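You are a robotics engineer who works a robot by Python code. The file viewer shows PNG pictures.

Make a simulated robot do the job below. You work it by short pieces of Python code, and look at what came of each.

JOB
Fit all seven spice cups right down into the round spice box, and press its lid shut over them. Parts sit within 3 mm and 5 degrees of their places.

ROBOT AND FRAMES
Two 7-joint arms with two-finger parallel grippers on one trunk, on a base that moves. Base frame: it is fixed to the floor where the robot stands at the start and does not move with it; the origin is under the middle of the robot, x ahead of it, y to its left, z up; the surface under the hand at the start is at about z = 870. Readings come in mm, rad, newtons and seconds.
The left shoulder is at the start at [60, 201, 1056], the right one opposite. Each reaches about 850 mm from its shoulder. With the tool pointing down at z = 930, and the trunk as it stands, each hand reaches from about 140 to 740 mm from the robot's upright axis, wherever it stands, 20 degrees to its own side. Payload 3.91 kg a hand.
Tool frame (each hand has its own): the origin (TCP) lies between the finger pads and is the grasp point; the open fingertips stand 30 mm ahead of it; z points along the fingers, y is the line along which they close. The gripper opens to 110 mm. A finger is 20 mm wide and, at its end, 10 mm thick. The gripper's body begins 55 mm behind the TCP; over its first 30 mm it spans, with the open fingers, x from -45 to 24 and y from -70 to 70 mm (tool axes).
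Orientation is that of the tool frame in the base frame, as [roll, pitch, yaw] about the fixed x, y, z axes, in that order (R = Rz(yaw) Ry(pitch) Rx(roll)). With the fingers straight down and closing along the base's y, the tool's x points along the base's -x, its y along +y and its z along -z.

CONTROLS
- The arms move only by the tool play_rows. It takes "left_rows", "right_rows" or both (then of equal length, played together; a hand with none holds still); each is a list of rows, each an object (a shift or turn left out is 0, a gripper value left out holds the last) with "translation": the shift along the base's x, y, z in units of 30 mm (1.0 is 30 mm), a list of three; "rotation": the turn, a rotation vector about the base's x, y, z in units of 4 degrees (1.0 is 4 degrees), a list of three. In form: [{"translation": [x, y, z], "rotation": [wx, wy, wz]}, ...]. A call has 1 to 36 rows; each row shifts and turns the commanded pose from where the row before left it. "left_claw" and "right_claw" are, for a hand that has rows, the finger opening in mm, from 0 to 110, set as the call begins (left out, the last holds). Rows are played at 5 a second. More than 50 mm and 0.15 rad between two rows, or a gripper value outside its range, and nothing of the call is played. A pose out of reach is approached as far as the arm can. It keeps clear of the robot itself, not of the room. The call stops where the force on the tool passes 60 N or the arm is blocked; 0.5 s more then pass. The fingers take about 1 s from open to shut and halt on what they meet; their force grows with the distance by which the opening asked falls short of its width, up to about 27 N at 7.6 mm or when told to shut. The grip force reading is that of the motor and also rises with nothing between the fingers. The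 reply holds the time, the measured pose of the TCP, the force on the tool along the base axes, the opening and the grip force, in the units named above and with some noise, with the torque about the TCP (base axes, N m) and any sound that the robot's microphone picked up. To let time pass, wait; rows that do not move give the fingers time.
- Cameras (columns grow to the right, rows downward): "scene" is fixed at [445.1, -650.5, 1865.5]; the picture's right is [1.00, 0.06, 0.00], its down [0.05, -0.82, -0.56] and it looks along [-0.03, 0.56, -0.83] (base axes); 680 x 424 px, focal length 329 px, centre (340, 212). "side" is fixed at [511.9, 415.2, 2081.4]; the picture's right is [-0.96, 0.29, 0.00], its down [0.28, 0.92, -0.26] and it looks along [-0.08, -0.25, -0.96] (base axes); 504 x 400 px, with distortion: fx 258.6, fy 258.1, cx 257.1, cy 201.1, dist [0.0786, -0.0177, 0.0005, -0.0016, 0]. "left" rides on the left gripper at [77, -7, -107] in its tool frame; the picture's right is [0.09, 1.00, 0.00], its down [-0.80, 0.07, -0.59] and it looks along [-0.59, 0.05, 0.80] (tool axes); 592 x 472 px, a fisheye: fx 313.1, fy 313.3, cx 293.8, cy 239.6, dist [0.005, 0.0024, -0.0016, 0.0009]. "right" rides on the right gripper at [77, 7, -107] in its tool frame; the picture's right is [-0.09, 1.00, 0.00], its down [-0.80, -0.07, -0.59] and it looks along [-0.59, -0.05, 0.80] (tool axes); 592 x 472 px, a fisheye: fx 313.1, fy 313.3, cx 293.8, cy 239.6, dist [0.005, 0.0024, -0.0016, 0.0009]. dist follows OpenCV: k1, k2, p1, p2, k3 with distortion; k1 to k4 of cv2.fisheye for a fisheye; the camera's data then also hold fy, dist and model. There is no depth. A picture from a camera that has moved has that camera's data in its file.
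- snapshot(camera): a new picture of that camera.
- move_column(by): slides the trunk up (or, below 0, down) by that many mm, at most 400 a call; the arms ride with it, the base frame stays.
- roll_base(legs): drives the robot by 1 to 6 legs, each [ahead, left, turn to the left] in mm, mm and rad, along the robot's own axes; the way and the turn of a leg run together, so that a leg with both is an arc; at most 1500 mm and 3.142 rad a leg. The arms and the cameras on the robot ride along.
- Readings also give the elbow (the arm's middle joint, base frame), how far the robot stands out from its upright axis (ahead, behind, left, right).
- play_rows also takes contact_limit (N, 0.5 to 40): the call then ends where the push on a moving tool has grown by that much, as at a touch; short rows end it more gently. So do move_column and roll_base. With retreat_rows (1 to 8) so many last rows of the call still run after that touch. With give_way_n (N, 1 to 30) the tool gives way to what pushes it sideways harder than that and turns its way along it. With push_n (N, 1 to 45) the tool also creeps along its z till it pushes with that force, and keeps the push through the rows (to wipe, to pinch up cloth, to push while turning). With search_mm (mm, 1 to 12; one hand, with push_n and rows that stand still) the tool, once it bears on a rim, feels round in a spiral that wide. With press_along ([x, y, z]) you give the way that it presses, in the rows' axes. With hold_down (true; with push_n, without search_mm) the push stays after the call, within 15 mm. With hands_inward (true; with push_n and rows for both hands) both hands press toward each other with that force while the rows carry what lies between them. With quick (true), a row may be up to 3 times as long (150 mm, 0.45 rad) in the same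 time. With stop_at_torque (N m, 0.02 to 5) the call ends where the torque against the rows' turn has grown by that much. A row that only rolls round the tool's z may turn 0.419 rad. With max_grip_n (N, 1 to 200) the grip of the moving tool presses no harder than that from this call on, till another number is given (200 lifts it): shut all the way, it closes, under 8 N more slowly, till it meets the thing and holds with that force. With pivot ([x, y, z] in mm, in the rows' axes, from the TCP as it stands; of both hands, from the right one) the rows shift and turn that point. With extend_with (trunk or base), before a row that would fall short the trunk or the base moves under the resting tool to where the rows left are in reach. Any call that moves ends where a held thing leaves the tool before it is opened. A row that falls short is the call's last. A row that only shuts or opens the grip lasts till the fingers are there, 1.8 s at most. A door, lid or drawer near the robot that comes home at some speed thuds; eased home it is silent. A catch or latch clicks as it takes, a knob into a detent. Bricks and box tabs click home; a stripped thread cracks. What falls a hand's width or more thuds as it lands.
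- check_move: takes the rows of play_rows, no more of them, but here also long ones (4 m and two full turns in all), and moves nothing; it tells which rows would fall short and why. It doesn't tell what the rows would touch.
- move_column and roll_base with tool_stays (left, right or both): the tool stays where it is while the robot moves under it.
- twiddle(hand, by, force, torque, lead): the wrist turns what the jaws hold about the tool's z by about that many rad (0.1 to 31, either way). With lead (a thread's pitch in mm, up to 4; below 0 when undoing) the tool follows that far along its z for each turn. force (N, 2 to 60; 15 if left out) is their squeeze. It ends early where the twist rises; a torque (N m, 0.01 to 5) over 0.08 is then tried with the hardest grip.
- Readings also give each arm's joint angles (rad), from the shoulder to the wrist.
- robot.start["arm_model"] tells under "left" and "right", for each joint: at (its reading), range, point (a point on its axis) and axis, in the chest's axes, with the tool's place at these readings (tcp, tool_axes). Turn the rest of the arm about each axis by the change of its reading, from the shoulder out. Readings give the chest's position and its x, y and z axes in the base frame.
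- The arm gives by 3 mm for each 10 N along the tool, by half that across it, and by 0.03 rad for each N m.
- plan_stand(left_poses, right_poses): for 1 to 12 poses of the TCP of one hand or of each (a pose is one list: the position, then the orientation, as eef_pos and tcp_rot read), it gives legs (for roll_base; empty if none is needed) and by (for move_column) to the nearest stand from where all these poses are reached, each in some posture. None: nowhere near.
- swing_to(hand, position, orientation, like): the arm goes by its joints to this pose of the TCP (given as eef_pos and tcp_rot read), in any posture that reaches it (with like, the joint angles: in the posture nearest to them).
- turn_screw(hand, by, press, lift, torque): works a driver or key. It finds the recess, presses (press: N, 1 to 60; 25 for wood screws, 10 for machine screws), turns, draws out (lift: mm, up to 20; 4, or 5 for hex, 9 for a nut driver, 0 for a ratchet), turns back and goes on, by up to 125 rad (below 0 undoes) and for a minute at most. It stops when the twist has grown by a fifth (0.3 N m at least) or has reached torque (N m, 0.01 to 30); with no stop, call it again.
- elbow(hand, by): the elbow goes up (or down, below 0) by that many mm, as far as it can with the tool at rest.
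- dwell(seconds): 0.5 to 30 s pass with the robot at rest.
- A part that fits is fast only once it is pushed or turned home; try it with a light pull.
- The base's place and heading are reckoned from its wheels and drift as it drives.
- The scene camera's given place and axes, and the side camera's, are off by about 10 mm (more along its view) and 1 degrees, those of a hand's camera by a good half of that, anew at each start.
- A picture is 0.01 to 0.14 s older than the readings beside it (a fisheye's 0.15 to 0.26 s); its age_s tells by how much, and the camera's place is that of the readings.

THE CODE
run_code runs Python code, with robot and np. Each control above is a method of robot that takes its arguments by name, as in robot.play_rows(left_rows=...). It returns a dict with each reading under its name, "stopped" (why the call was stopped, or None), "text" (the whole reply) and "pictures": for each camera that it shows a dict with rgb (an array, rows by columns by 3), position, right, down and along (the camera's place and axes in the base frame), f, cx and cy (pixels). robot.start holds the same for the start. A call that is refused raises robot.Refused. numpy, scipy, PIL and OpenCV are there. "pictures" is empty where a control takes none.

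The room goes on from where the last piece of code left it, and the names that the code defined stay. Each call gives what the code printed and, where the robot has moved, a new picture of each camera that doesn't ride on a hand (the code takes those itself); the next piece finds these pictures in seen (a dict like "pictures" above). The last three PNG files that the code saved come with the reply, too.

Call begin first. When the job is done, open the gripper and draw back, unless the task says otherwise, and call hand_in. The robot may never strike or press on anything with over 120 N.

Request:
begin()

```text
The code runs in /workdir/runs/start0.
t: 0.0
left_eef_pos: [375.1, 239.5, 1207.4]
left_tcp_rot: [3.141, 0.0, -3.14]
left_contact_force: [1.2, -0.2, -0.3]
left_torque: [-0.01, 0.01, 0.02]
left_width: 110.0
left_gripper_force: 0.1
left_joint angles: [-0.284, 0.042, -0.016, 1.496, -0.339, 1.693, 0.241]
left_elbow: [73.1, 315.2, 1375.9]
right_eef_pos: [375.7, -33.1, 1181.6]
right_tcp_rot: [3.141, 0.002, -3.141]
right_contact_force: [-0.6, -0.1, 0.0]
right_torque: [0.02, -0.01, 0.02]
right_width: 110.0
right_gripper_force: 0.0
right_joint angles: [-0.763, 0.332, -0.068, 1.452, -0.244, 1.587, 0.721]
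right_elbow: [135.9, -238.9, 1381.9]
trunk travel left (down, up): [-500.0, 90.0]
robot x, y, heading: [-3.9, 2.2, 0.005]
stands out: [428.0, 287.0, 384.0, 313.0]
chest position: [0.3, 0.6, 1055.8]
chest axes: [[1.0, 0.0, -0.0013], [0.0, 1.0, -0.0005], [0.0013, 0.0005, 1.0]]
at 0 s; pictures: scene, side
```

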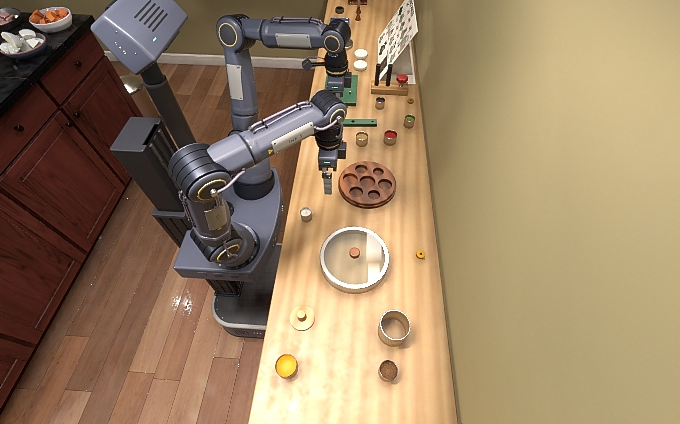

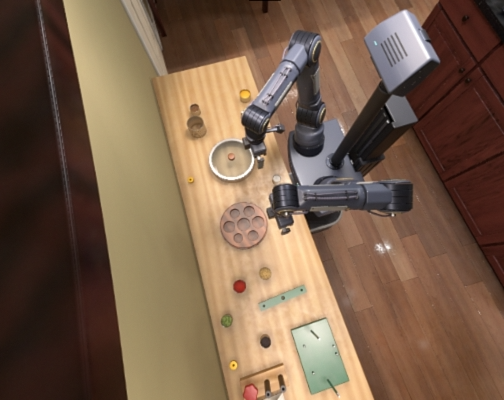

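```python
import numpy as np, cv2
from PIL import Image
print(robot.start.keys())
print(robot.start['arm_model'])
def save(p,name,s=2,crop=None):
    a=p['rgb'] if isinstance(p,dict) else p
    im=Image.fromarray(np.asarray(a).astype(np.uint8))
    if crop: im=im.crop(crop)
    im=im.resize((int(im.width*s),int(im.height*s)),Image.LANCZOS)
    im.save(name)
P={}
for c in ['scene','side','left','right']:
    r=robot.snapshot(camera=c)
    P[c]=r['pictures'][c]
    print(c,{k:v for k,v in P[c].items() if k!='rgb'})
save(P['scene'],'a.png',3,(230,0,480,424))
save(P['left'],'b.png',2)
save(P['right'],'c.png',2)
```

```text
dict_keys(['stopped', 'text', 't', 'left_eef_pos', 'left_tcp_rot', 'left_contact_force', 'left_torque', 'left_width', 'left_gripper_force', 'left_joint angles', 'left_elbow', 'right_eef_pos', 'right_tcp_rot', 'right_contact_force', 'right_torque', 'right_width', 'right_gripper_force', 'right_joint angles', 'right_elbow', 'trunk travel left (down, up)', 'robot x, y, heading', 'stands out', 'chest position', 'chest axes', 'pictures', 'arm_model'])
{'left': {'at': [-0.28414, 0.04171, -0.01553, 1.49487, -0.33912, 1.69349, 0.2412], 'range': [[-2.25147, 2.25147], [-1.46608, 2.05949], [-2.56563, 2.56563], [0.03491, 2.6529], [-2.86234, 2.86234], [-2.00713, 2.00713], [-3.00197, 3.00197]], 'point': [[58.8, 145.8, -150.8], [58.7, 200.9, 0.4], [62.6, 234.5, 96.0], [71.8, 312.8, 319.1], [168.0, 289.1, 331.4], [372.4, 238.7, 357.8], [372.5, 238.8, 287.8]], 'axis': [[-0.0012, 0.3425, 0.9395], [0.2807, 0.9019, -0.3284], [-0.0389, -0.3312, -0.9428], [0.2658, 0.9061, -0.3292], [-0.9634, 0.2375, -0.1241], [0.2392, 0.971, 0.0009], [-0.0018, -0.0005, 1.0]], 'slides': [False, False, False, False, False, False, False], 'tcp': [372.8, 238.8, 152.8], 'tool_axes': [[-1.0, 0.0004,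 -0.0018], [0.0004, 1.0, 0.0005], [0.0018, 0.0005, -1.0]]}, 'right': {'at': [-0.76288, 0.33126, -0.06789, 1.45281, -0.24452, 1.58668, 0.72082], 'range': [[-2.25147, 2.25147], [-1.46608, 2.05949], [-2.56563, 2.56563], [0.03491, 2.6529], [-2.86234, 2.86234], [-2.00713, 2.00713], [-3.00197, 3.00197]], 'point': [[58.8, -146.6, -151.0], [58.7, -201.9, 0.2], [82.4, -213.4, 98.1], [137.7, -240.3, 326.6], [212.7, -174.4, 328.3], [372.2, -34.5, 332.0], [372.3, -34.5, 262.0]], 'axis': [[0.0012, 0.3433, -0.9392], [-0.6913, 0.6789, 0.2473], [0.2339, -0.1136, 0.9656], [-0.6433, 0.7266, 0.2413], [0.7515, 0.6595, 0.0175], [-0.6596, 0.7516, -0.0008], [0.0018, 0.0005, -1.0]], 'slides': [False, False, False, False, False, False, False], 'tcp': [372.5, -34.4, 127.0], 'tool_axes': [[-1.0, 0.0004, -0.0018], [0.0004, 1.0, 0.0005], [0.0018, 0.0005, -1.0]]}}
scene {'position': array([ 445.1, -650.5, 1865.5]), 'right': array([0.9985, 0.0554, 0.    ]), 'down': array([ 0.0457, -0.8238, -0.565 ]), 'along': array([-0.0313,  0.5641, -0.8251]), 'f': 329.4, 'cx': 340.0, 'cy': 212.0, 'age_s': 0.039}
side {'position': array([ 511.9,  415.2, 2081.4]), 'right': array([-0.9574,  0.2889,  0.    ]), 'down': array([ 0.2788,  0.9238, -0.2624]), 'along': array([-0.0758, -0.2512, -0.965 ]), 'f': 258.6, 'cx': 257.1, 'cy': 201.1, 'fy': 258.1, 'dist': array([ 0.0786, -0.0177,  0.0005, -0.0016,  0.    ]), 'model': 'radial', 'age_s': 0.035}
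left {'position': array([ 298.5,  233. , 1314.2]), 'right': array([-0.0869,  0.9963,  0.0011]), 'down': array([0.8017, 0.0693, 0.5938]), 'along': array([ 0.5914,  0.0524, -0.8047]), 'f': 313.1, 'cx': 293.8, 'cy': 239.6, 'fy': 313.3, 'dist': array([ 0.005 ,  0.0024, -0.0016,  0.0009]), 'model': 'fisheye', 'age_s': 0.253}
right {'position': array([ 297.9,  -26. , 1288.6]), 'right': array([8.91e-02, 9.96e-01, 6.00e-04]), 'down': array([ 0.8011, -0.072 ,  0.5941]), 'along': array([ 0.5918, -0.0524, -0.8043]), 'f': 313.1, 'cx': 293.8, 'cy': 239.6, 'fy': 313.3, 'dist': array([ 0.005 ,  0.0024, -0.0016,  0.0009]), 'model': 'fisheye', 'age_s': 0.2}
at 0 s; pictures: a.png, b.png, c.png
```

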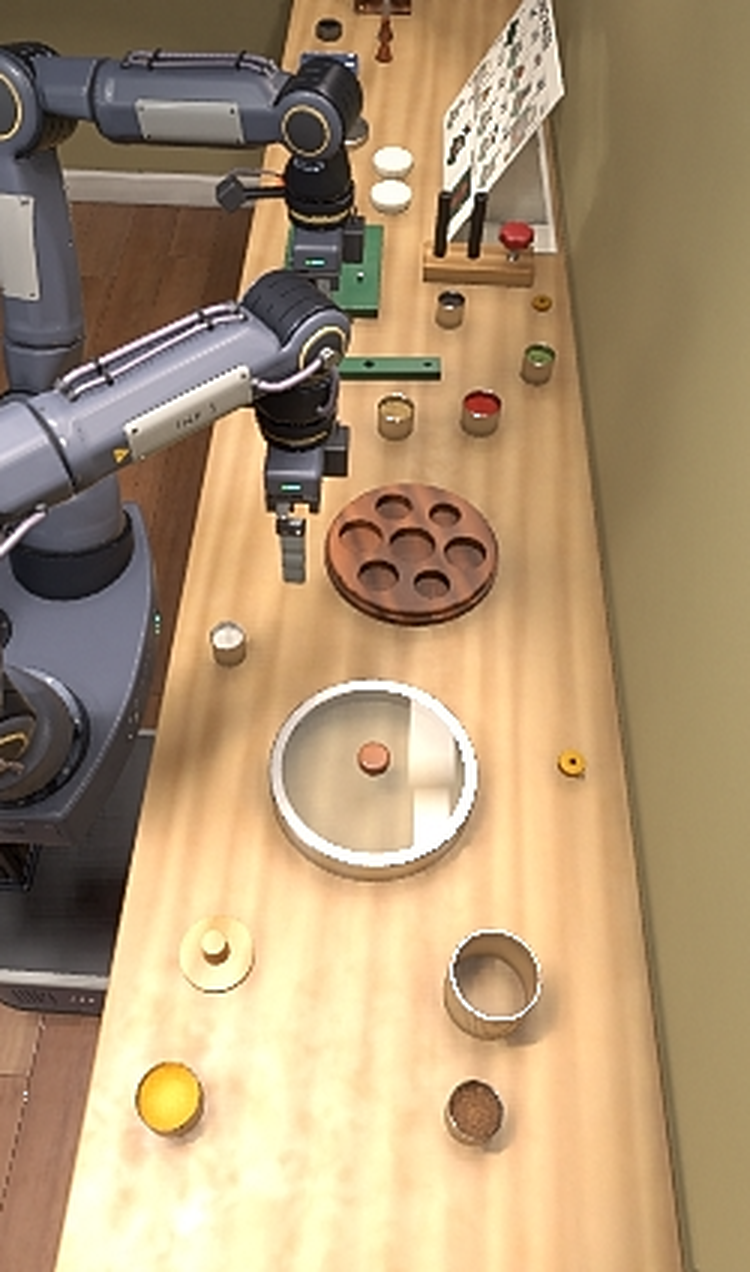

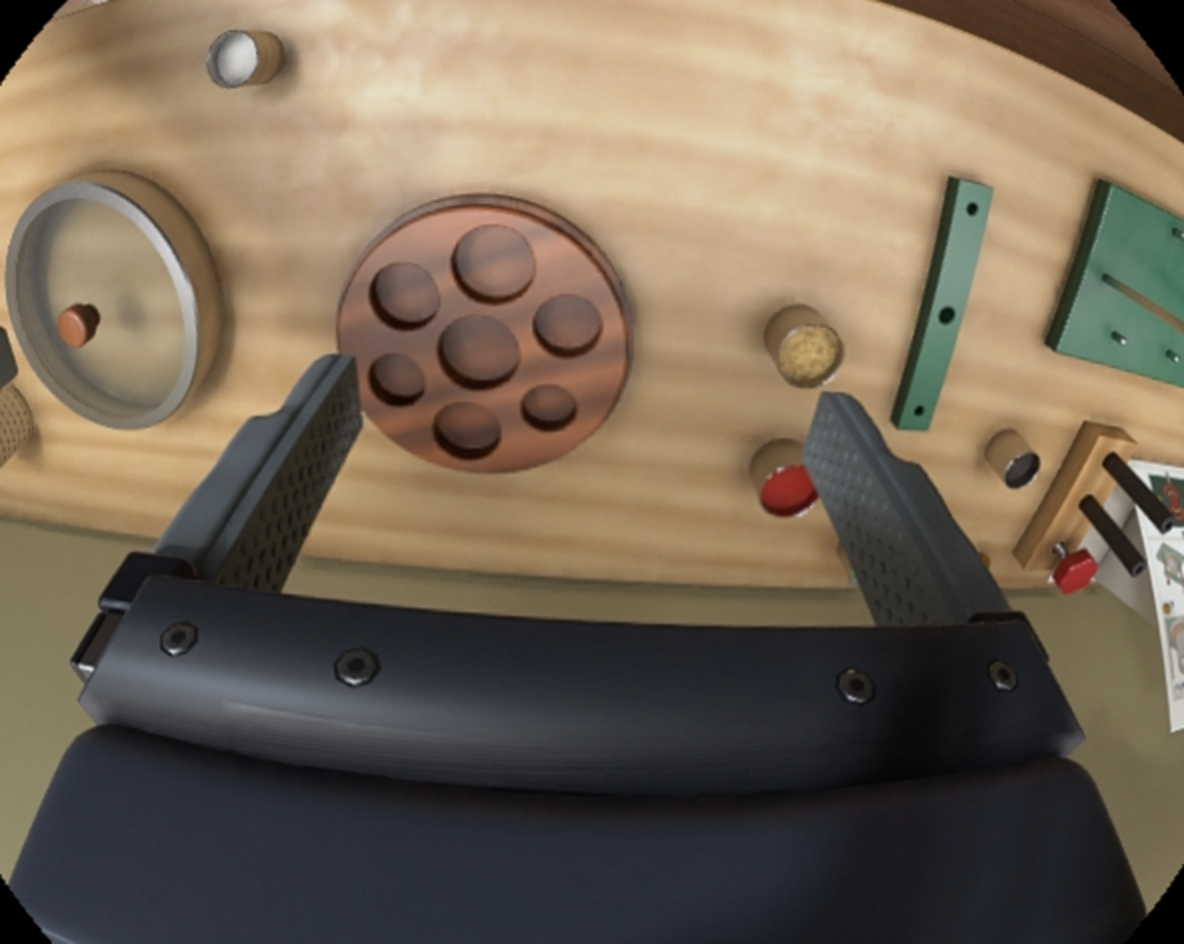

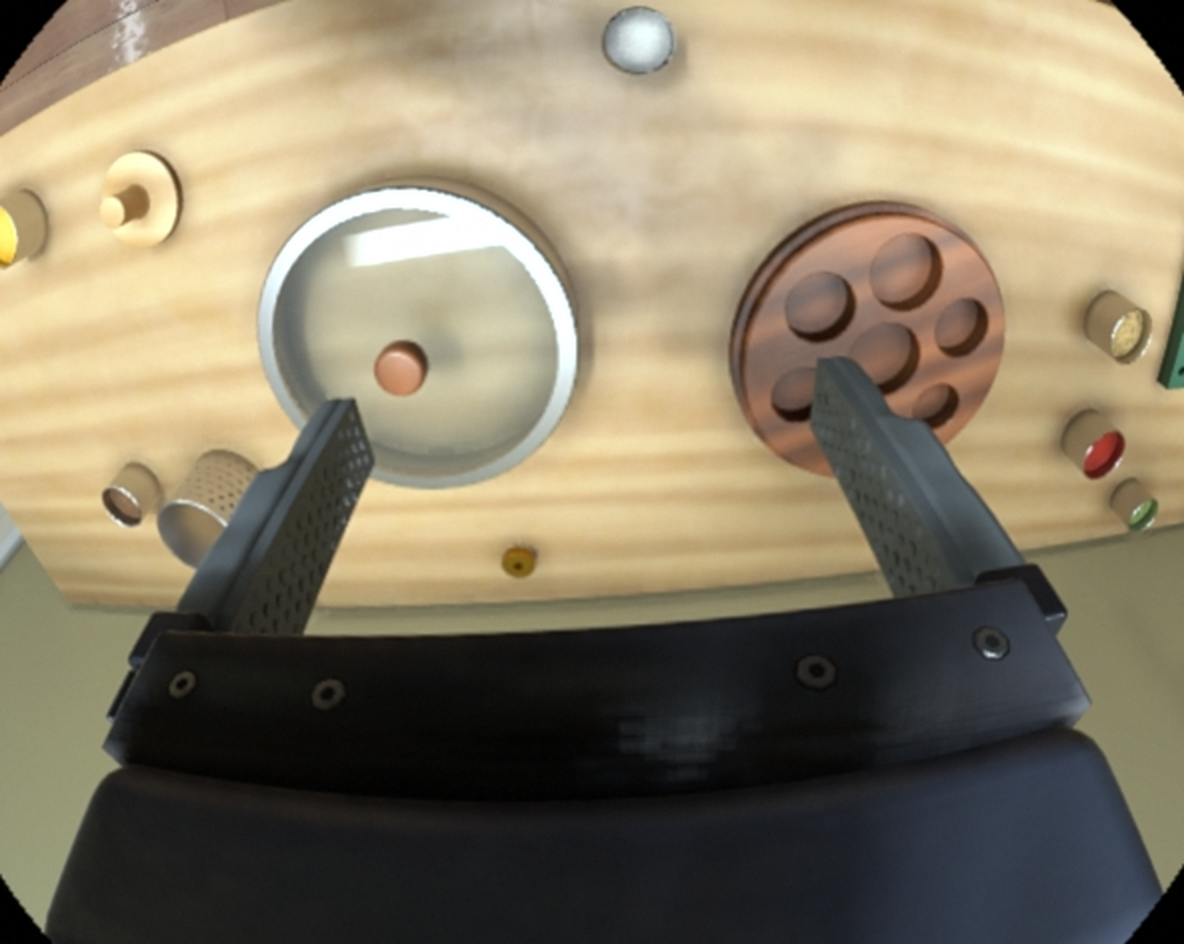

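```python
from scipy.spatial.transform import Rotation as Rot
from scipy.optimize import least_squares
def ray_cam(p,u,v):
    u=np.atleast_1d(np.asarray(u,float)); v=np.atleast_1d(np.asarray(v,float))
    f=p['f']; fy=p.get('fy',f)
    x=(u-p['cx'])/f; y=(v-p['cy'])/fy
    m=p.get('model')
    if m=='fisheye':
        k=p['dist']; td=np.hypot(x,y); t=td.copy()
        for _ in range(10):
            t=td/(1+k[0]*t**2+k[1]*t**4+k[2]*t**6+k[3]*t**8)
        s=np.sin(t)/np.maximum(td,1e-9)
        d=np.stack([x*s,y*s,np.cos(t)],-1)
    elif m=='radial':
        K=np.array([[f,0,p['cx']],[0,fy,p['cy']],[0,0,1]])
        q=cv2.undistortPoints(np.stack([u,v],-1).reshape(-1,1,2),K,np.asarray(p['dist'])).reshape(-1,2)
        d=np.c_[q,np.ones(len(q))]
    else: d=np.stack([x,y,np.ones_like(x)],-1)
    return d/np.linalg.norm(d,axis=-1,keepdims=True)
def camR(p):
    M=np.stack([p['right'],p['down'],p['along']],1)
    U,_,Vt=np.linalg.svd(M); return U@Vt
def ray(p,u,v): return ray_cam(p,u,v)@camR(p).T
def onz(p,u,v,z):
    d=ray(p,u,v); t=(z-p['position'][2])/d[:,2]
    r=p['position']+d*t[:,None]
    return r[0] if np.ndim(u)==0 else r
def proj_c(p,q):
    f=p['f']; fy=p.get('fy',f); m=p.get('model')
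    if m=='fisheye':
        r=np.hypot(q[:,0],q[:,1]); t=np.arctan2(r,q[:,2]); k=p['dist']
        td=t*(1+k[0]*t**2+k[1]*t**4+k[2]*t**6+k[3]*t**8); s=td/np.maximum(r,1e-9)
        x=q[:,0]*s; y=q[:,1]*s
    else:
        x=q[:,0]/q[:,2]; y=q[:,1]/q[:,2]
        if m=='radial':
            k=p['dist']; r2=x*x+y*y; s=1+k[0]*r2+k[1]*r2**2+k[4]*r2**3
            x,y=x*s+2*k[2]*x*y+k[3]*(r2+2*x*x), y*s+k[2]*(r2+2*y*y)+2*k[3]*x*y
    return np.stack([p['cx']+f*x,p['cy']+fy*y],-1)
def proj(p,X):
    X=np.atleast_2d(X); return proj_c(p,(X-p['position'])@camR(p))
def tri(obs):
    A=np.zeros((3,3));b=np.zeros(3)
    for p,u,v in obs:
        d=ray(p,u,v)[0]; M=np.eye(3)-np.outer(d,d); A+=M; b+=M@p['position']
    X=np.linalg.solve(A,b)
    return X,[np.round(proj(p,X)[0]-[u,v],1) for p,u,v in obs]
np.set_printoptions(precision=1,suppress=True,linewidth=160)
S=P['scene'];L=P['left'];R_=P['right'];D=P['side']
def sc(x,y): return (S,230+x/3-0.5+1/6,y/3-0.5+1/6)
def l(x,y): return (L,x/2-.25,y/2-.25)
def r_(x,y): return (R_,x/2-.25,y/2-.25)
items={'white':[sc(228,637),l(233,58),r_(638,40)],
'tan':[sc(395,408),l(809,355),r_(1131,333)],
'red':[sc(481,405),l(790,491),r_(1103,454)],
'green':[sc(539,355),r_(1143,514)],
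'black':[sc(450,301),l(1021,470)],
'brown':[sc(476,1108),r_(123,506)],
'yellow':[sc(169,1097),(D,244,93)],
'knob':[sc(374,755),l(75,328),r_(399,370)],
'centre':[sc(412,543),l(479,351),r_(884,356)],
'ynut':[sc(571,762),r_(518,563)]}
for k,o in items.items(): print(k,*tri(o))
def topview(p,x0,x1,y0,y1,z,s=2):
    # image: up=+x, right=-y
    xs=np.arange(x1,x0,-1/s); ys=np.arange(y1,y0,-1/s)
    Y,X=np.meshgrid(ys,xs); W=np.stack([X.ravel(),Y.ravel(),np.full(X.size,z)],-1)
    uv=proj(p,W).reshape(X.shape+(2,)).astype(np.float32)
    return cv2.remap(np.asarray(p['rgb']).astype(np.uint8),uv[...,0],uv[...,1],cv2.INTER_CUBIC)
save(topview(S,250,750,-600,700,870,1),'a.png',1)
save(topview(D,250,750,-600,700,870,1),'b.png',1)
```

```text
white [279.6   0.7 907. ] [array([-2.2, -0.7]), array([2.1, 2.7]), array([-2.9,  3.3])]
tan [472.9 418.8 897.1] [array([-0.9, -1.8]), array([ 1.3, -0.3]), array([-5.2,  1. ])]
red [598.  435.1 898. ] [array([-0.1, -2.5]), array([ 0.2, -1.6]), array([-4.7, -0.1])]
green [686.6 551.9 895.3] [array([-0.4, -2.6]), array([-4.4, -1. ])]
black [562.6 689.  878.3] [array([ 0.6, -1.6]), array([-2.4, -2.9])]
brown [ 564.6 -494.2  913.8] [array([ 0.1, -0.1]), array([-0.1, -0.2])]
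yellow [ 299.  -495.3  879. ] [array([4.1, 0.4]), array([ 2. , -0.7])]
knob [ 460.6 -163.8  937.5] [array([-0.9, -0. ]), array([1.3, 0.3]), array([-1.2,  1.6])]
centre [499.7 172.7 888.6] [array([-1. , -0.8]), array([2.5, 0.5]), array([-4.2,  1.6])]
ynut [ 686.3 -126.5  877.2] [array([ 0.6, -0.6]), array([-0.9, -1.1])]
at 0 s; pictures: a.png, b.png
```

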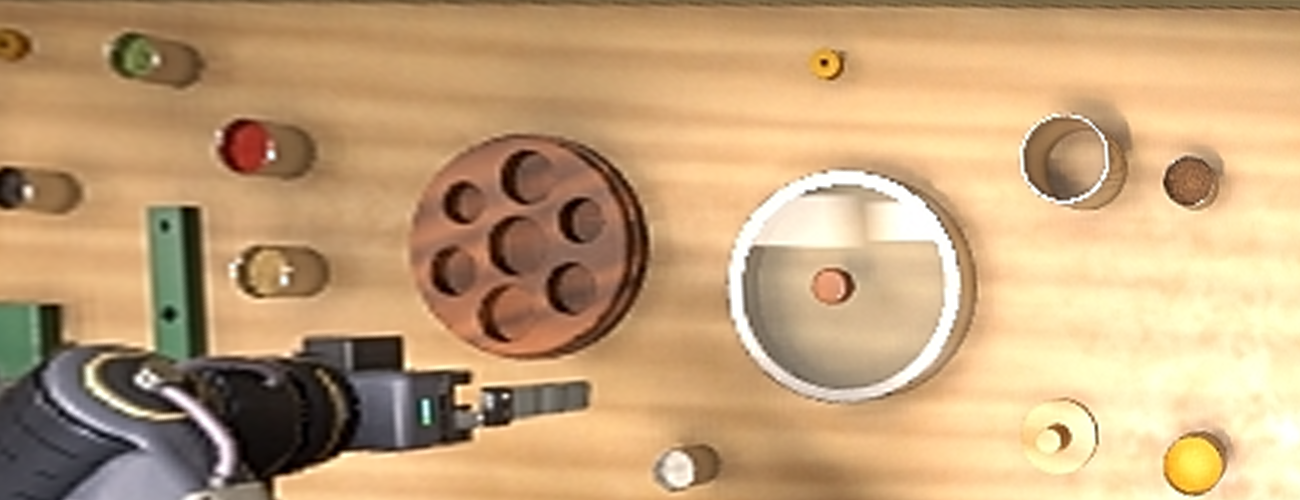

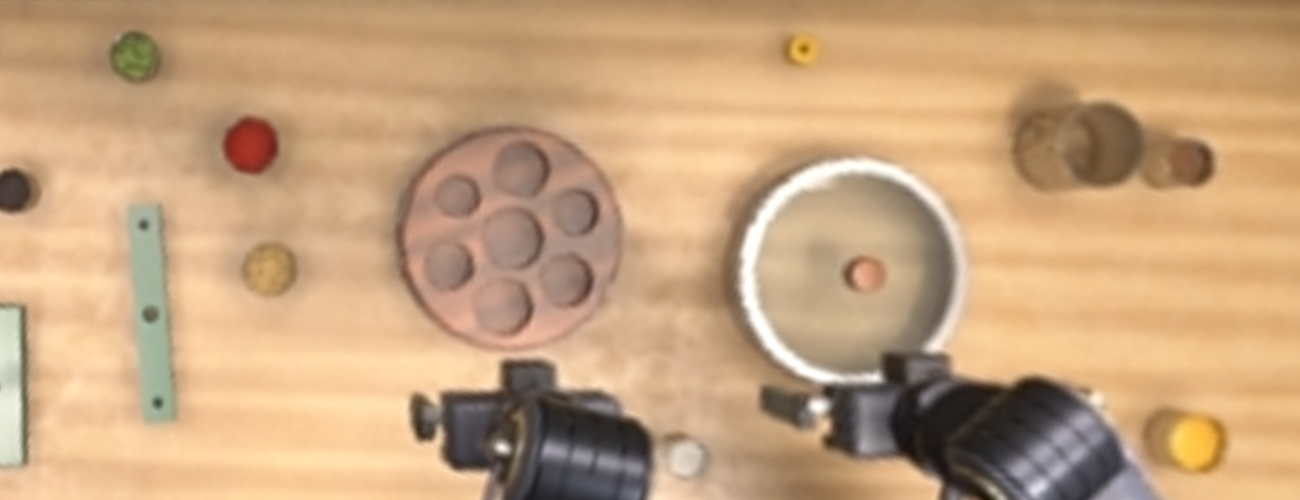

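```python
R0=np.diag([-1.,1,-1])
st=dict(robot.start)
def upd(r):
    global st
    st.update({k:v for k,v in r.items() if k!='pictures'}); return r
def pose(h): return np.array(st[h+'_eef_pos'],float), Rot.from_euler('xyz',st[h+'_tcp_rot']).as_matrix()
def Rdown(yaw=0,tilt=0):
    # yaw in deg about base z; tilt (deg) leans the fingers forward (about closing axis)
    return Rot.from_euler('z',yaw,degrees=True).as_matrix()@Rot.from_euler('y',-tilt,degrees=True).as_matrix()@R0
def mkrows(dp,dr,step=30,rstep=5,nmin=2):
    n=int(max(nmin,np.ceil(np.linalg.norm(dp)/step*1.3),np.ceil(np.degrees(np.linalg.norm(dr))/rstep*1.3)))
    w=np.ones(n)
    if n>=6: w[0]=w[-1]=0.35; w[1]=w[-2]=0.75
    elif n>=3: w[0]=w[-1]=0.6
    w/=w.sum()
    return [{'translation':list(map(float,dp*a/30)),'rotation':list(map(float,np.degrees(dr)*a/4))} for a in w]
def play(h,rows,claw=None,**kw):
    r=None
    for i in range(0,len(rows),36):
        a={h+'_rows':rows[i:i+36]}
        if claw is not None: a[h+'_claw']=claw
        r=upd(robot.play_rows(**a,**kw))
        if r['stopped']: print('STOPPED:',r['stopped']); break
    return r
Z={'translation':[0,0,0],'rotation':[0,0,0]}
def go(h,pos=None,R=None,claw=None,step=30,rstep=5,fix=0,check=True,**kw):
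    p0,Rc=pose(h)
    pos=p0 if pos is None else np.array(pos,float); R=Rc if R is None else R
    rows=mkrows(pos-p0,Rot.from_matrix(R@Rc.T).as_rotvec(),step,rstep)
    r=play(h,rows,claw,**kw)
    for _ in range(fix):
        if r['stopped']: break
        p0,Rc=pose(h); dr=Rot.from_matrix(R@Rc.T).as_rotvec()
        if np.linalg.norm(pos-p0)<0.4 and np.linalg.norm(dr)<0.003: break
        r=play(h,mkrows(pos-p0,dr,nmin=1)+[Z])
    p0,Rc=pose(h); e=np.linalg.norm(pos-p0); er=np.degrees(Rot.from_matrix(R@Rc.T).magnitude())
    if check and (e>3 or er>1.5): print('OFF by',p0-pos,round(er,1))
    return r
def show(h):
    p,Rm=pose(h); print(h,'pos',p,'rot(deg)',np.degrees(Rot.from_matrix(Rm@R0.T).as_euler('xyz')),'F',st[h+'_contact_force'],'T',st[h+'_torque'],'w',st[h+'_width'],'g',st[h+'_gripper_force'],'t',st['t'])
def snap(c,wait=0.5):
    if wait: upd(robot.dwell(seconds=wait))
    r=upd(robot.snapshot(camera=c)); p=dict(r['pictures'][c]); p['cam']=c
    if c in('left','right'): p['tp'],p['tR']=pose(c); p['w']=st[c+'_width']
    p['base']=st['robot x, y, heading']
    return p
def chk(h,pos,R):
    p0,Rc=pose(h); dr=Rot.from_matrix(R@Rc.T).as_rotvec(); dp=np.array(pos)-p0
    n=12
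    rows=[{'translation':list(dp/n/30),'rotation':list(np.degrees(dr)/n/4)}]*n
    return robot.check_move(**{h+'_rows':rows})['text']
LB=[]
r=go('left',[490,172,1060],Rdown(0)); print(r['text']); print(r['pictures'].keys())
LB.append(snap('left')); show('left')
save(LB[-1],'a.png',2)
```

```text
t: 2.8
left_eef_pos: [488.6, 172.3, 1057.8]
left_tcp_rot: [3.141, -0.002, -3.14]
left_contact_force: [0.1, 0.2, 0.1]
left_torque: [0.01, -0.02, 0.03]
left_width: 110.0
left_gripper_force: 0.0
left_joint angles: [-0.251, 0.459, -0.033, 1.499, -0.34, 1.279, 0.335]
left_elbow: [204.4, 269.0, 1354.7]
right_eef_pos: [376.0, -33.6, 1181.5]
right_tcp_rot: [3.141, 0.0, -3.141]
right_contact_force: [0.7, 0.3, -0.2]
right_torque: [0.01, 0.02, 0.01]
right_width: 110.0
right_gripper_force: 0.1
right_joint angles: [-0.763, 0.33, -0.068, 1.454, -0.244, 1.588, 0.721]
right_elbow: [135.9, -238.9, 1381.9]
left joints allow a turn about the tool's z of: [3.665, -3.491]
trunk travel left (down, up): [-500.0, 90.0]
robot x, y, heading: [-3.9, 2.2, 0.005]
stands out: [537.0, 287.0, 339.0, 314.0]
chest position: [0.8, 0.4, 1055.8]
chest axes: [[1.0, 0.0, -0.0017], [0.0, 1.0, -0.0003], [0.0017, 0.0003, 1.0]]
dict_keys([])
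left pos [ 488.7  172.2 1057.8] rot(deg) [0.  0.1 0.1] F [-0.5, -0.4, 0.5] T [0.05, -0.01, -0.05] w 110.0 g 0.2 t 3.3
at 3 s; pictures: scene, side, a.png
```

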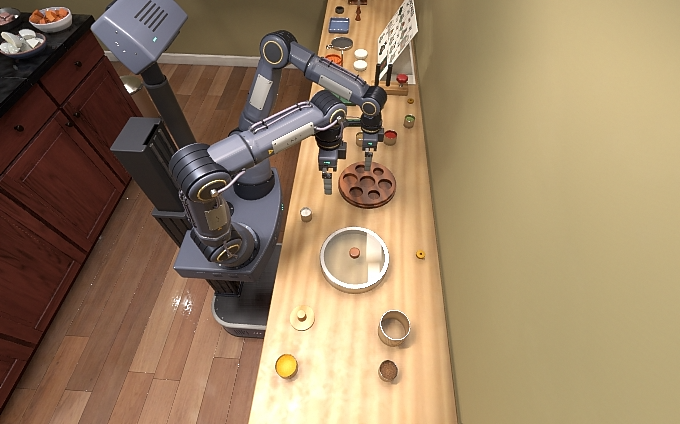

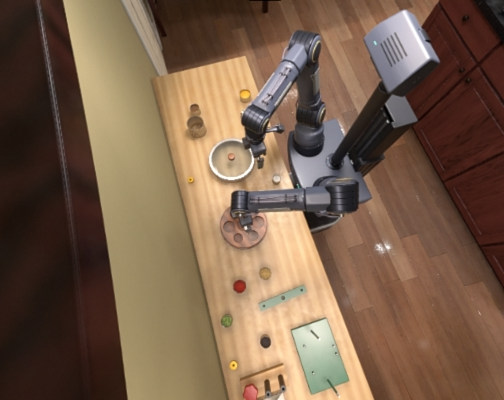

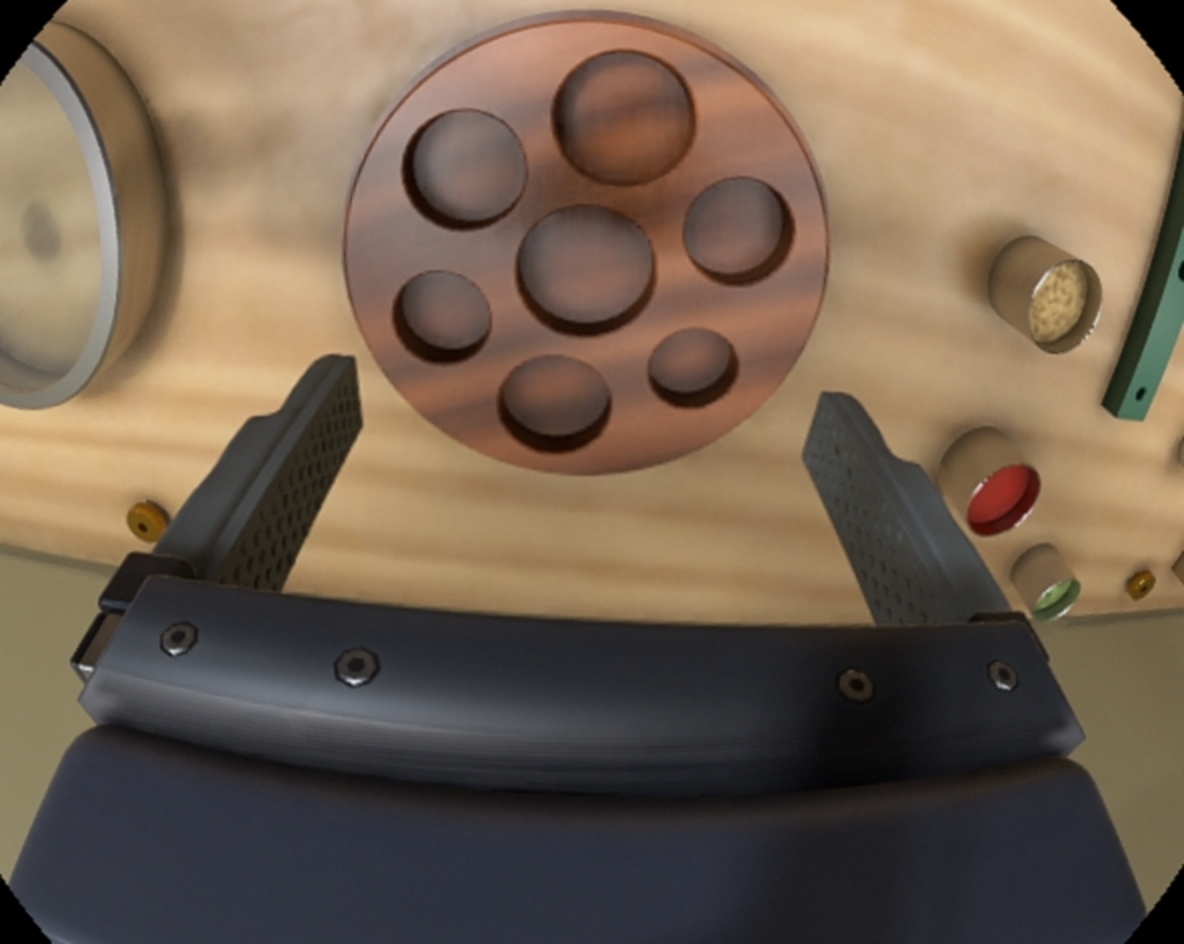

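```python
go('right',[400,-300,1150],Rdown(0))
for pos,yaw,tilt in [([470,172,985],0,0),([500,140,1000],80,0),([500,160,1060],45,0),([500,200,1000],-80,0),([490,180,1060],-45,0),([500,172,990],0,-22),([430,230,1080],0,0)]:
    go('left',pos,Rdown(yaw,tilt)); LB.append(snap('left')); show('left')
def mosaic(ps,name,cols=3,s=1):
    ims=[np.asarray(p['rgb'] if isinstance(p,dict) else p).astype(np.uint8) for p in ps]
    while len(ims)%cols: ims.append(np.zeros_like(ims[0]))
    save(np.vstack([np.hstack(ims[i:i+cols]) for i in range(0,len(ims),cols)]),name,s)
mosaic(LB,'a.png')
```

```text
OFF by [2.3 1.7 1.1] 0.2
left pos [472.5 173.6 986.6] rot(deg) [0.  0.1 0.1] F [0.1, 0.0, -0.2] T [-0.01, 0.01, -0.04] w 110.0 g 0.1 t 8.6
left pos [ 498.   139.4 1000.1] rot(deg) [-0.  -0.5 79.6] F [0.7, -0.6, -0.3] T [0.01, 0.02, -0.03] w 110.0 g 0.0 t 13.8
left pos [ 500.5  161.1 1059. ] rot(deg) [-0.2  0.3 45.2] F [-0.2, -0.1, -1.1] T [0.0, 0.02, 0.02] w 110.0 g 0.0 t 16.3
left pos [499.2 198.9 999.9] rot(deg) [ -0.   -0.1 -79.7] F [0.3, 0.6, 0.3] T [-0.03, -0.01, -0.03] w 110.0 g 0.0 t 23.8
OFF by [3.3 0.5 0.9] 0.3
left pos [ 493.2  180.4 1060.7] rot(deg) [  0.2  -0.1 -45.4] F [-0.6, 0.2, 0.4] T [0.0, -0.04, 0.04] w 110.0 g 0.0 t 26.8
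left pos [497.6 171.5 990.1] rot(deg) [-0.1 21.9  0.4] F [0.3, 1.5, -0.1] T [0.0, 0.0, -0.02] w 110.0 g 0.1 t 30.4
OFF by [ 2.7  0.2 -1.7] 0.2
left pos [ 432.5  230.2 1078.1] rot(deg) [-0.1  0.2 -0.1] F [-0.7, 0.2, 0.9] T [0.01, -0.01, -0.01] w 110.0 g 0.2 t 32.6
at 33 s; pictures: scene, side, a.png
```

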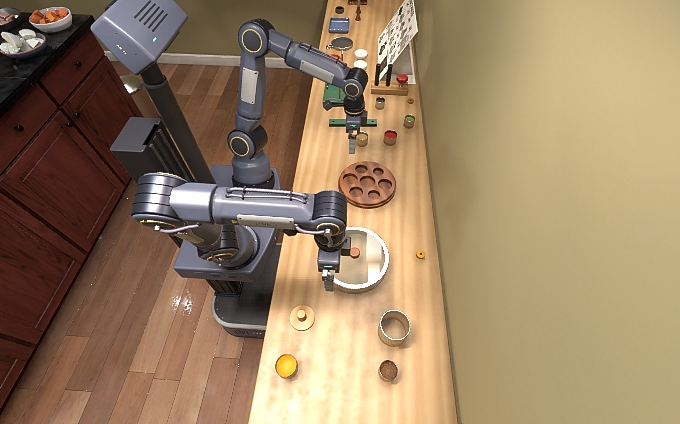

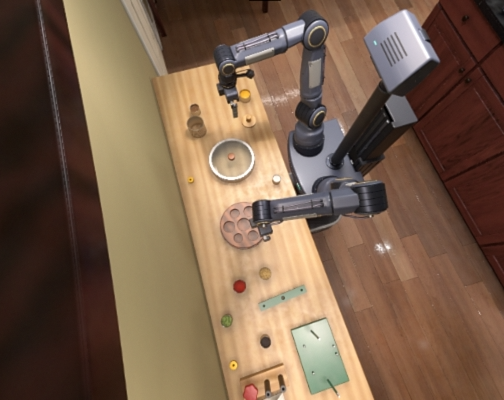

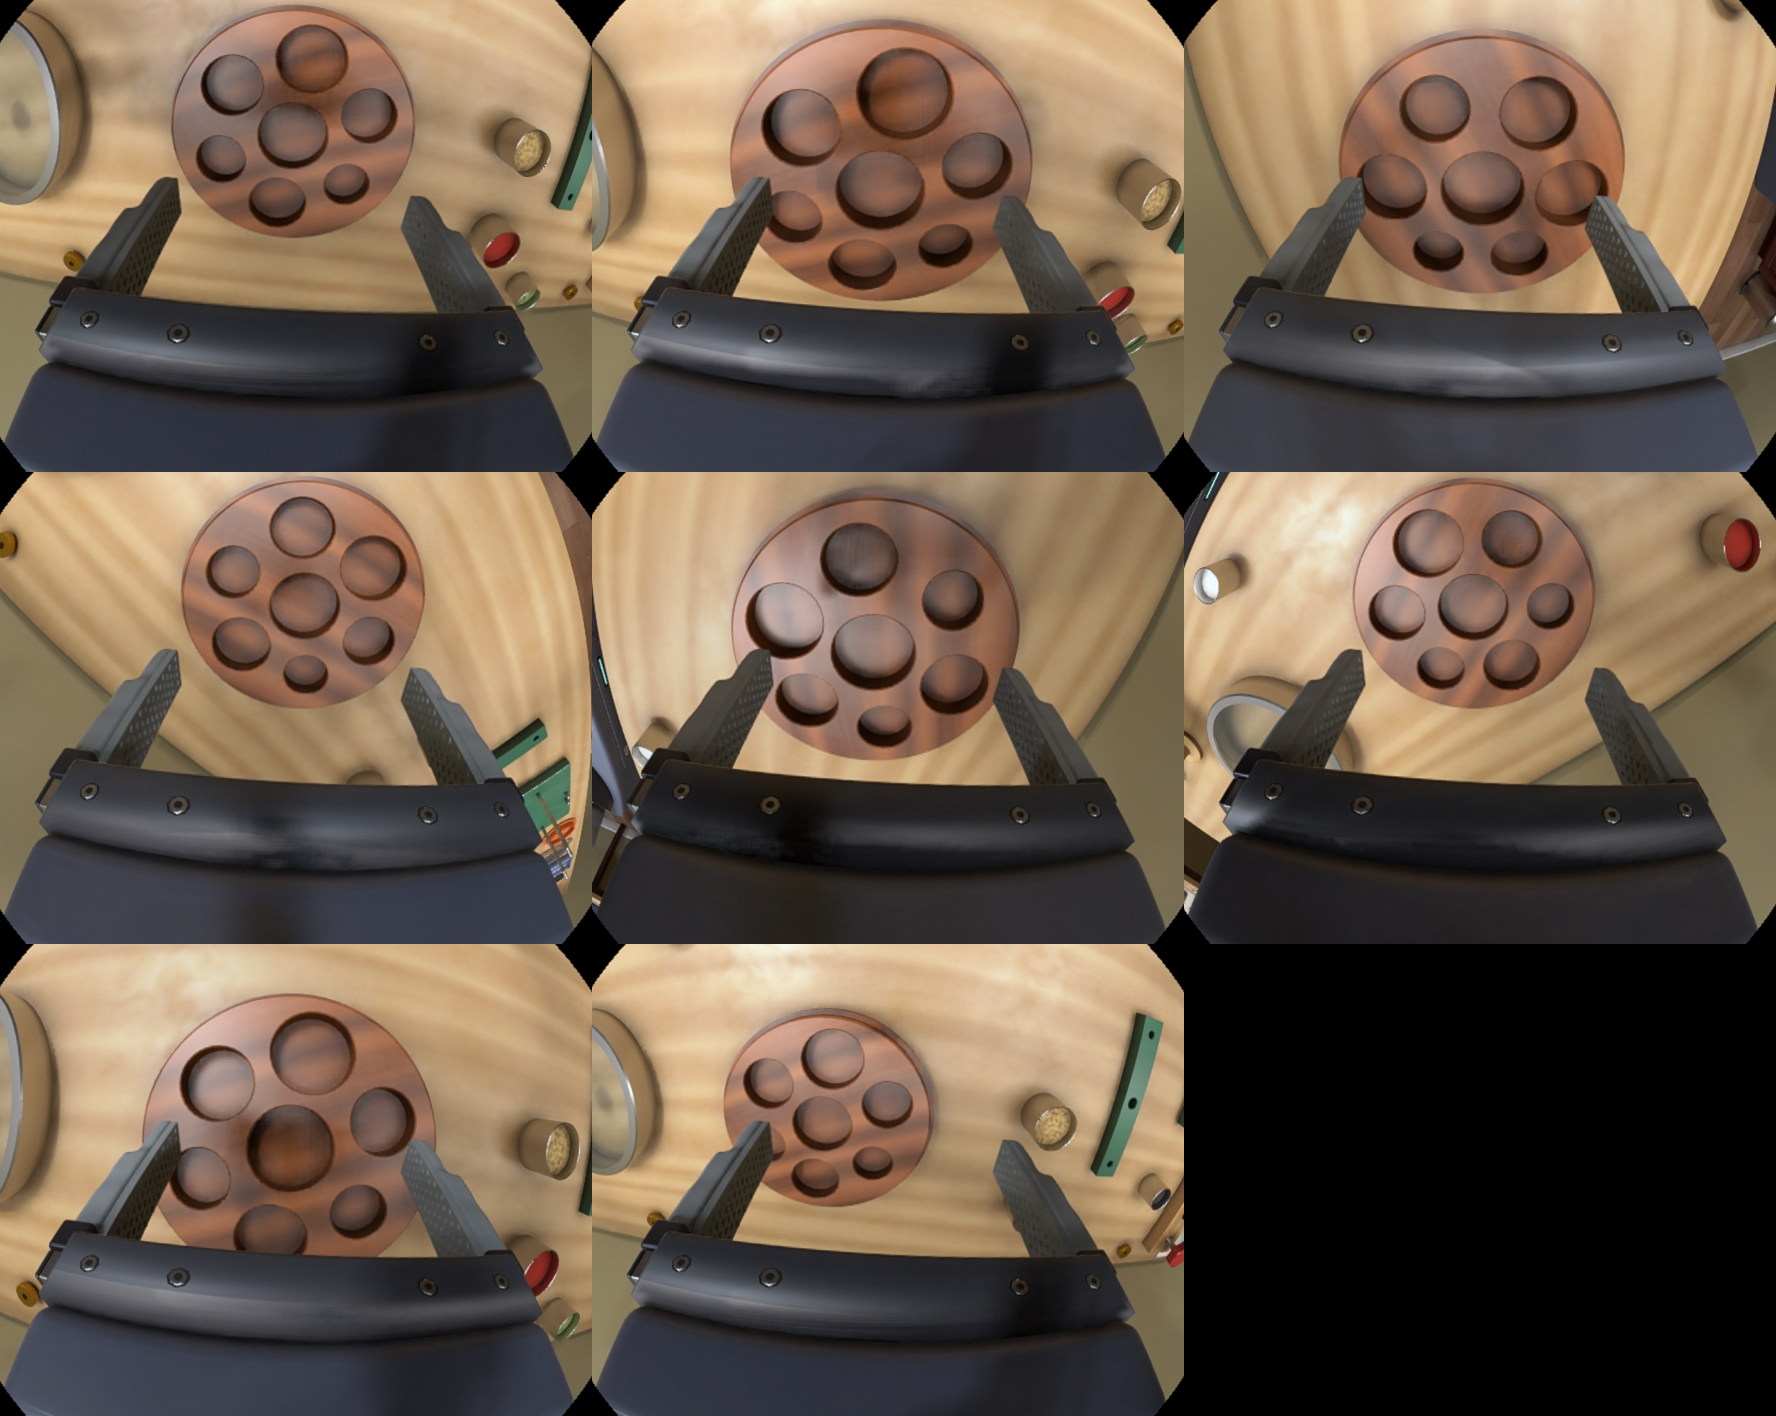

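```python
from scipy.ndimage import map_coordinates, gaussian_filter
CAL={'left':np.zeros(6),'right':np.zeros(6)}
def cal(p,d=None):
    d=CAL[p['cam']] if d is None else d
    q=dict(p); Rc=camR(p); R2=Rc@Rot.from_rotvec(d[3:6]/1000).as_matrix()
    q['position']=p['position']+Rc@d[:3]; q['right'],q['down'],q['along']=R2.T
    return q
# hole order: 0 centre,1 near(big),2 near-left,3 far-left(small),4 far,5 far-right,6 near-right
man={0:[(293,135),(312,58),(369,115),(346,183),(277,201),(221,158),(233,84)],
1:[(880-592,191),(906-592,93),(977-592,167),(945-592,245),(862-592,265),None,(801-592,127)],
2:[(1482-1184,188),None,(1519-1184,254),(1438-1184,251),(1394-1184,186),(1435-1184,108),(1538-1184,112)],
3:[(304,605-472),(373,567-472),(368,641-472),(306,674-472),(241,644-472),(233,571-472),(302,527-472)],
4:[(873-592,652-472),(785-592,620-472),(859-592,559-472),(953-592,600-472),(954-592,684-472),(884-592,726-472),(807-592,699-472)],
5:[(1473-1184,606-472),(1429-1184,543-472),(1511-1184,538-472),(1550-1184,605-472),(1511-1184,664-472),(1441-1184,667-472),(1397-1184,612-472)],
6:[(290,1148-944),(313,1053-944),(382,1121-944),(358,1210-944),None,None,(217,1083-944)],
7:[(822-592,1122-944),(833-592,1058-944),(887-592,1104-944),(873-592,1163-944),(815-592,1178-944),None,(768-592,1082-944)]}
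H0=np.array([onz(LB[0],u,v,888) for u,v in man[0]])
def res(x):
    d=x[:6]; H=np.c_[x[7:].reshape(7,2),np.full(7,x[6])]; o=[]
    for i,m in man.items():
        uv=proj(cal(LB[i],d),H)
        for k,c in enumerate(m):
            if c: o+=list(uv[k]-c)
    return np.r_[o,d[:3]/10,d[3:]/20]
s=least_squares(res,np.r_[np.zeros(6),888,H0[:,:2].ravel()])
print(s.x[:7],np.std(s.fun)); print(s.x[7:].reshape(7,2))
CAL['left']=s.x[:6]; Hc=s.x[7:].reshape(7,2); zt=s.x[6]
mosaic([topview(cal(p),380,620,52,292,zt,2.4) for p in LB],'a.png')
```

```text
[ -1.2  -2.    7.   -6.1  10.4  -9.1 895. ] 0.8899689746815658
[[497.9 172. ]
 [430.1 181.2]
 [471.6 235.3]
 [539.5 226.9]
 [565.6 163.5]
 [524.7 108.3]
 [456.7 117.5]]
at 33 s; pictures: a.png
```

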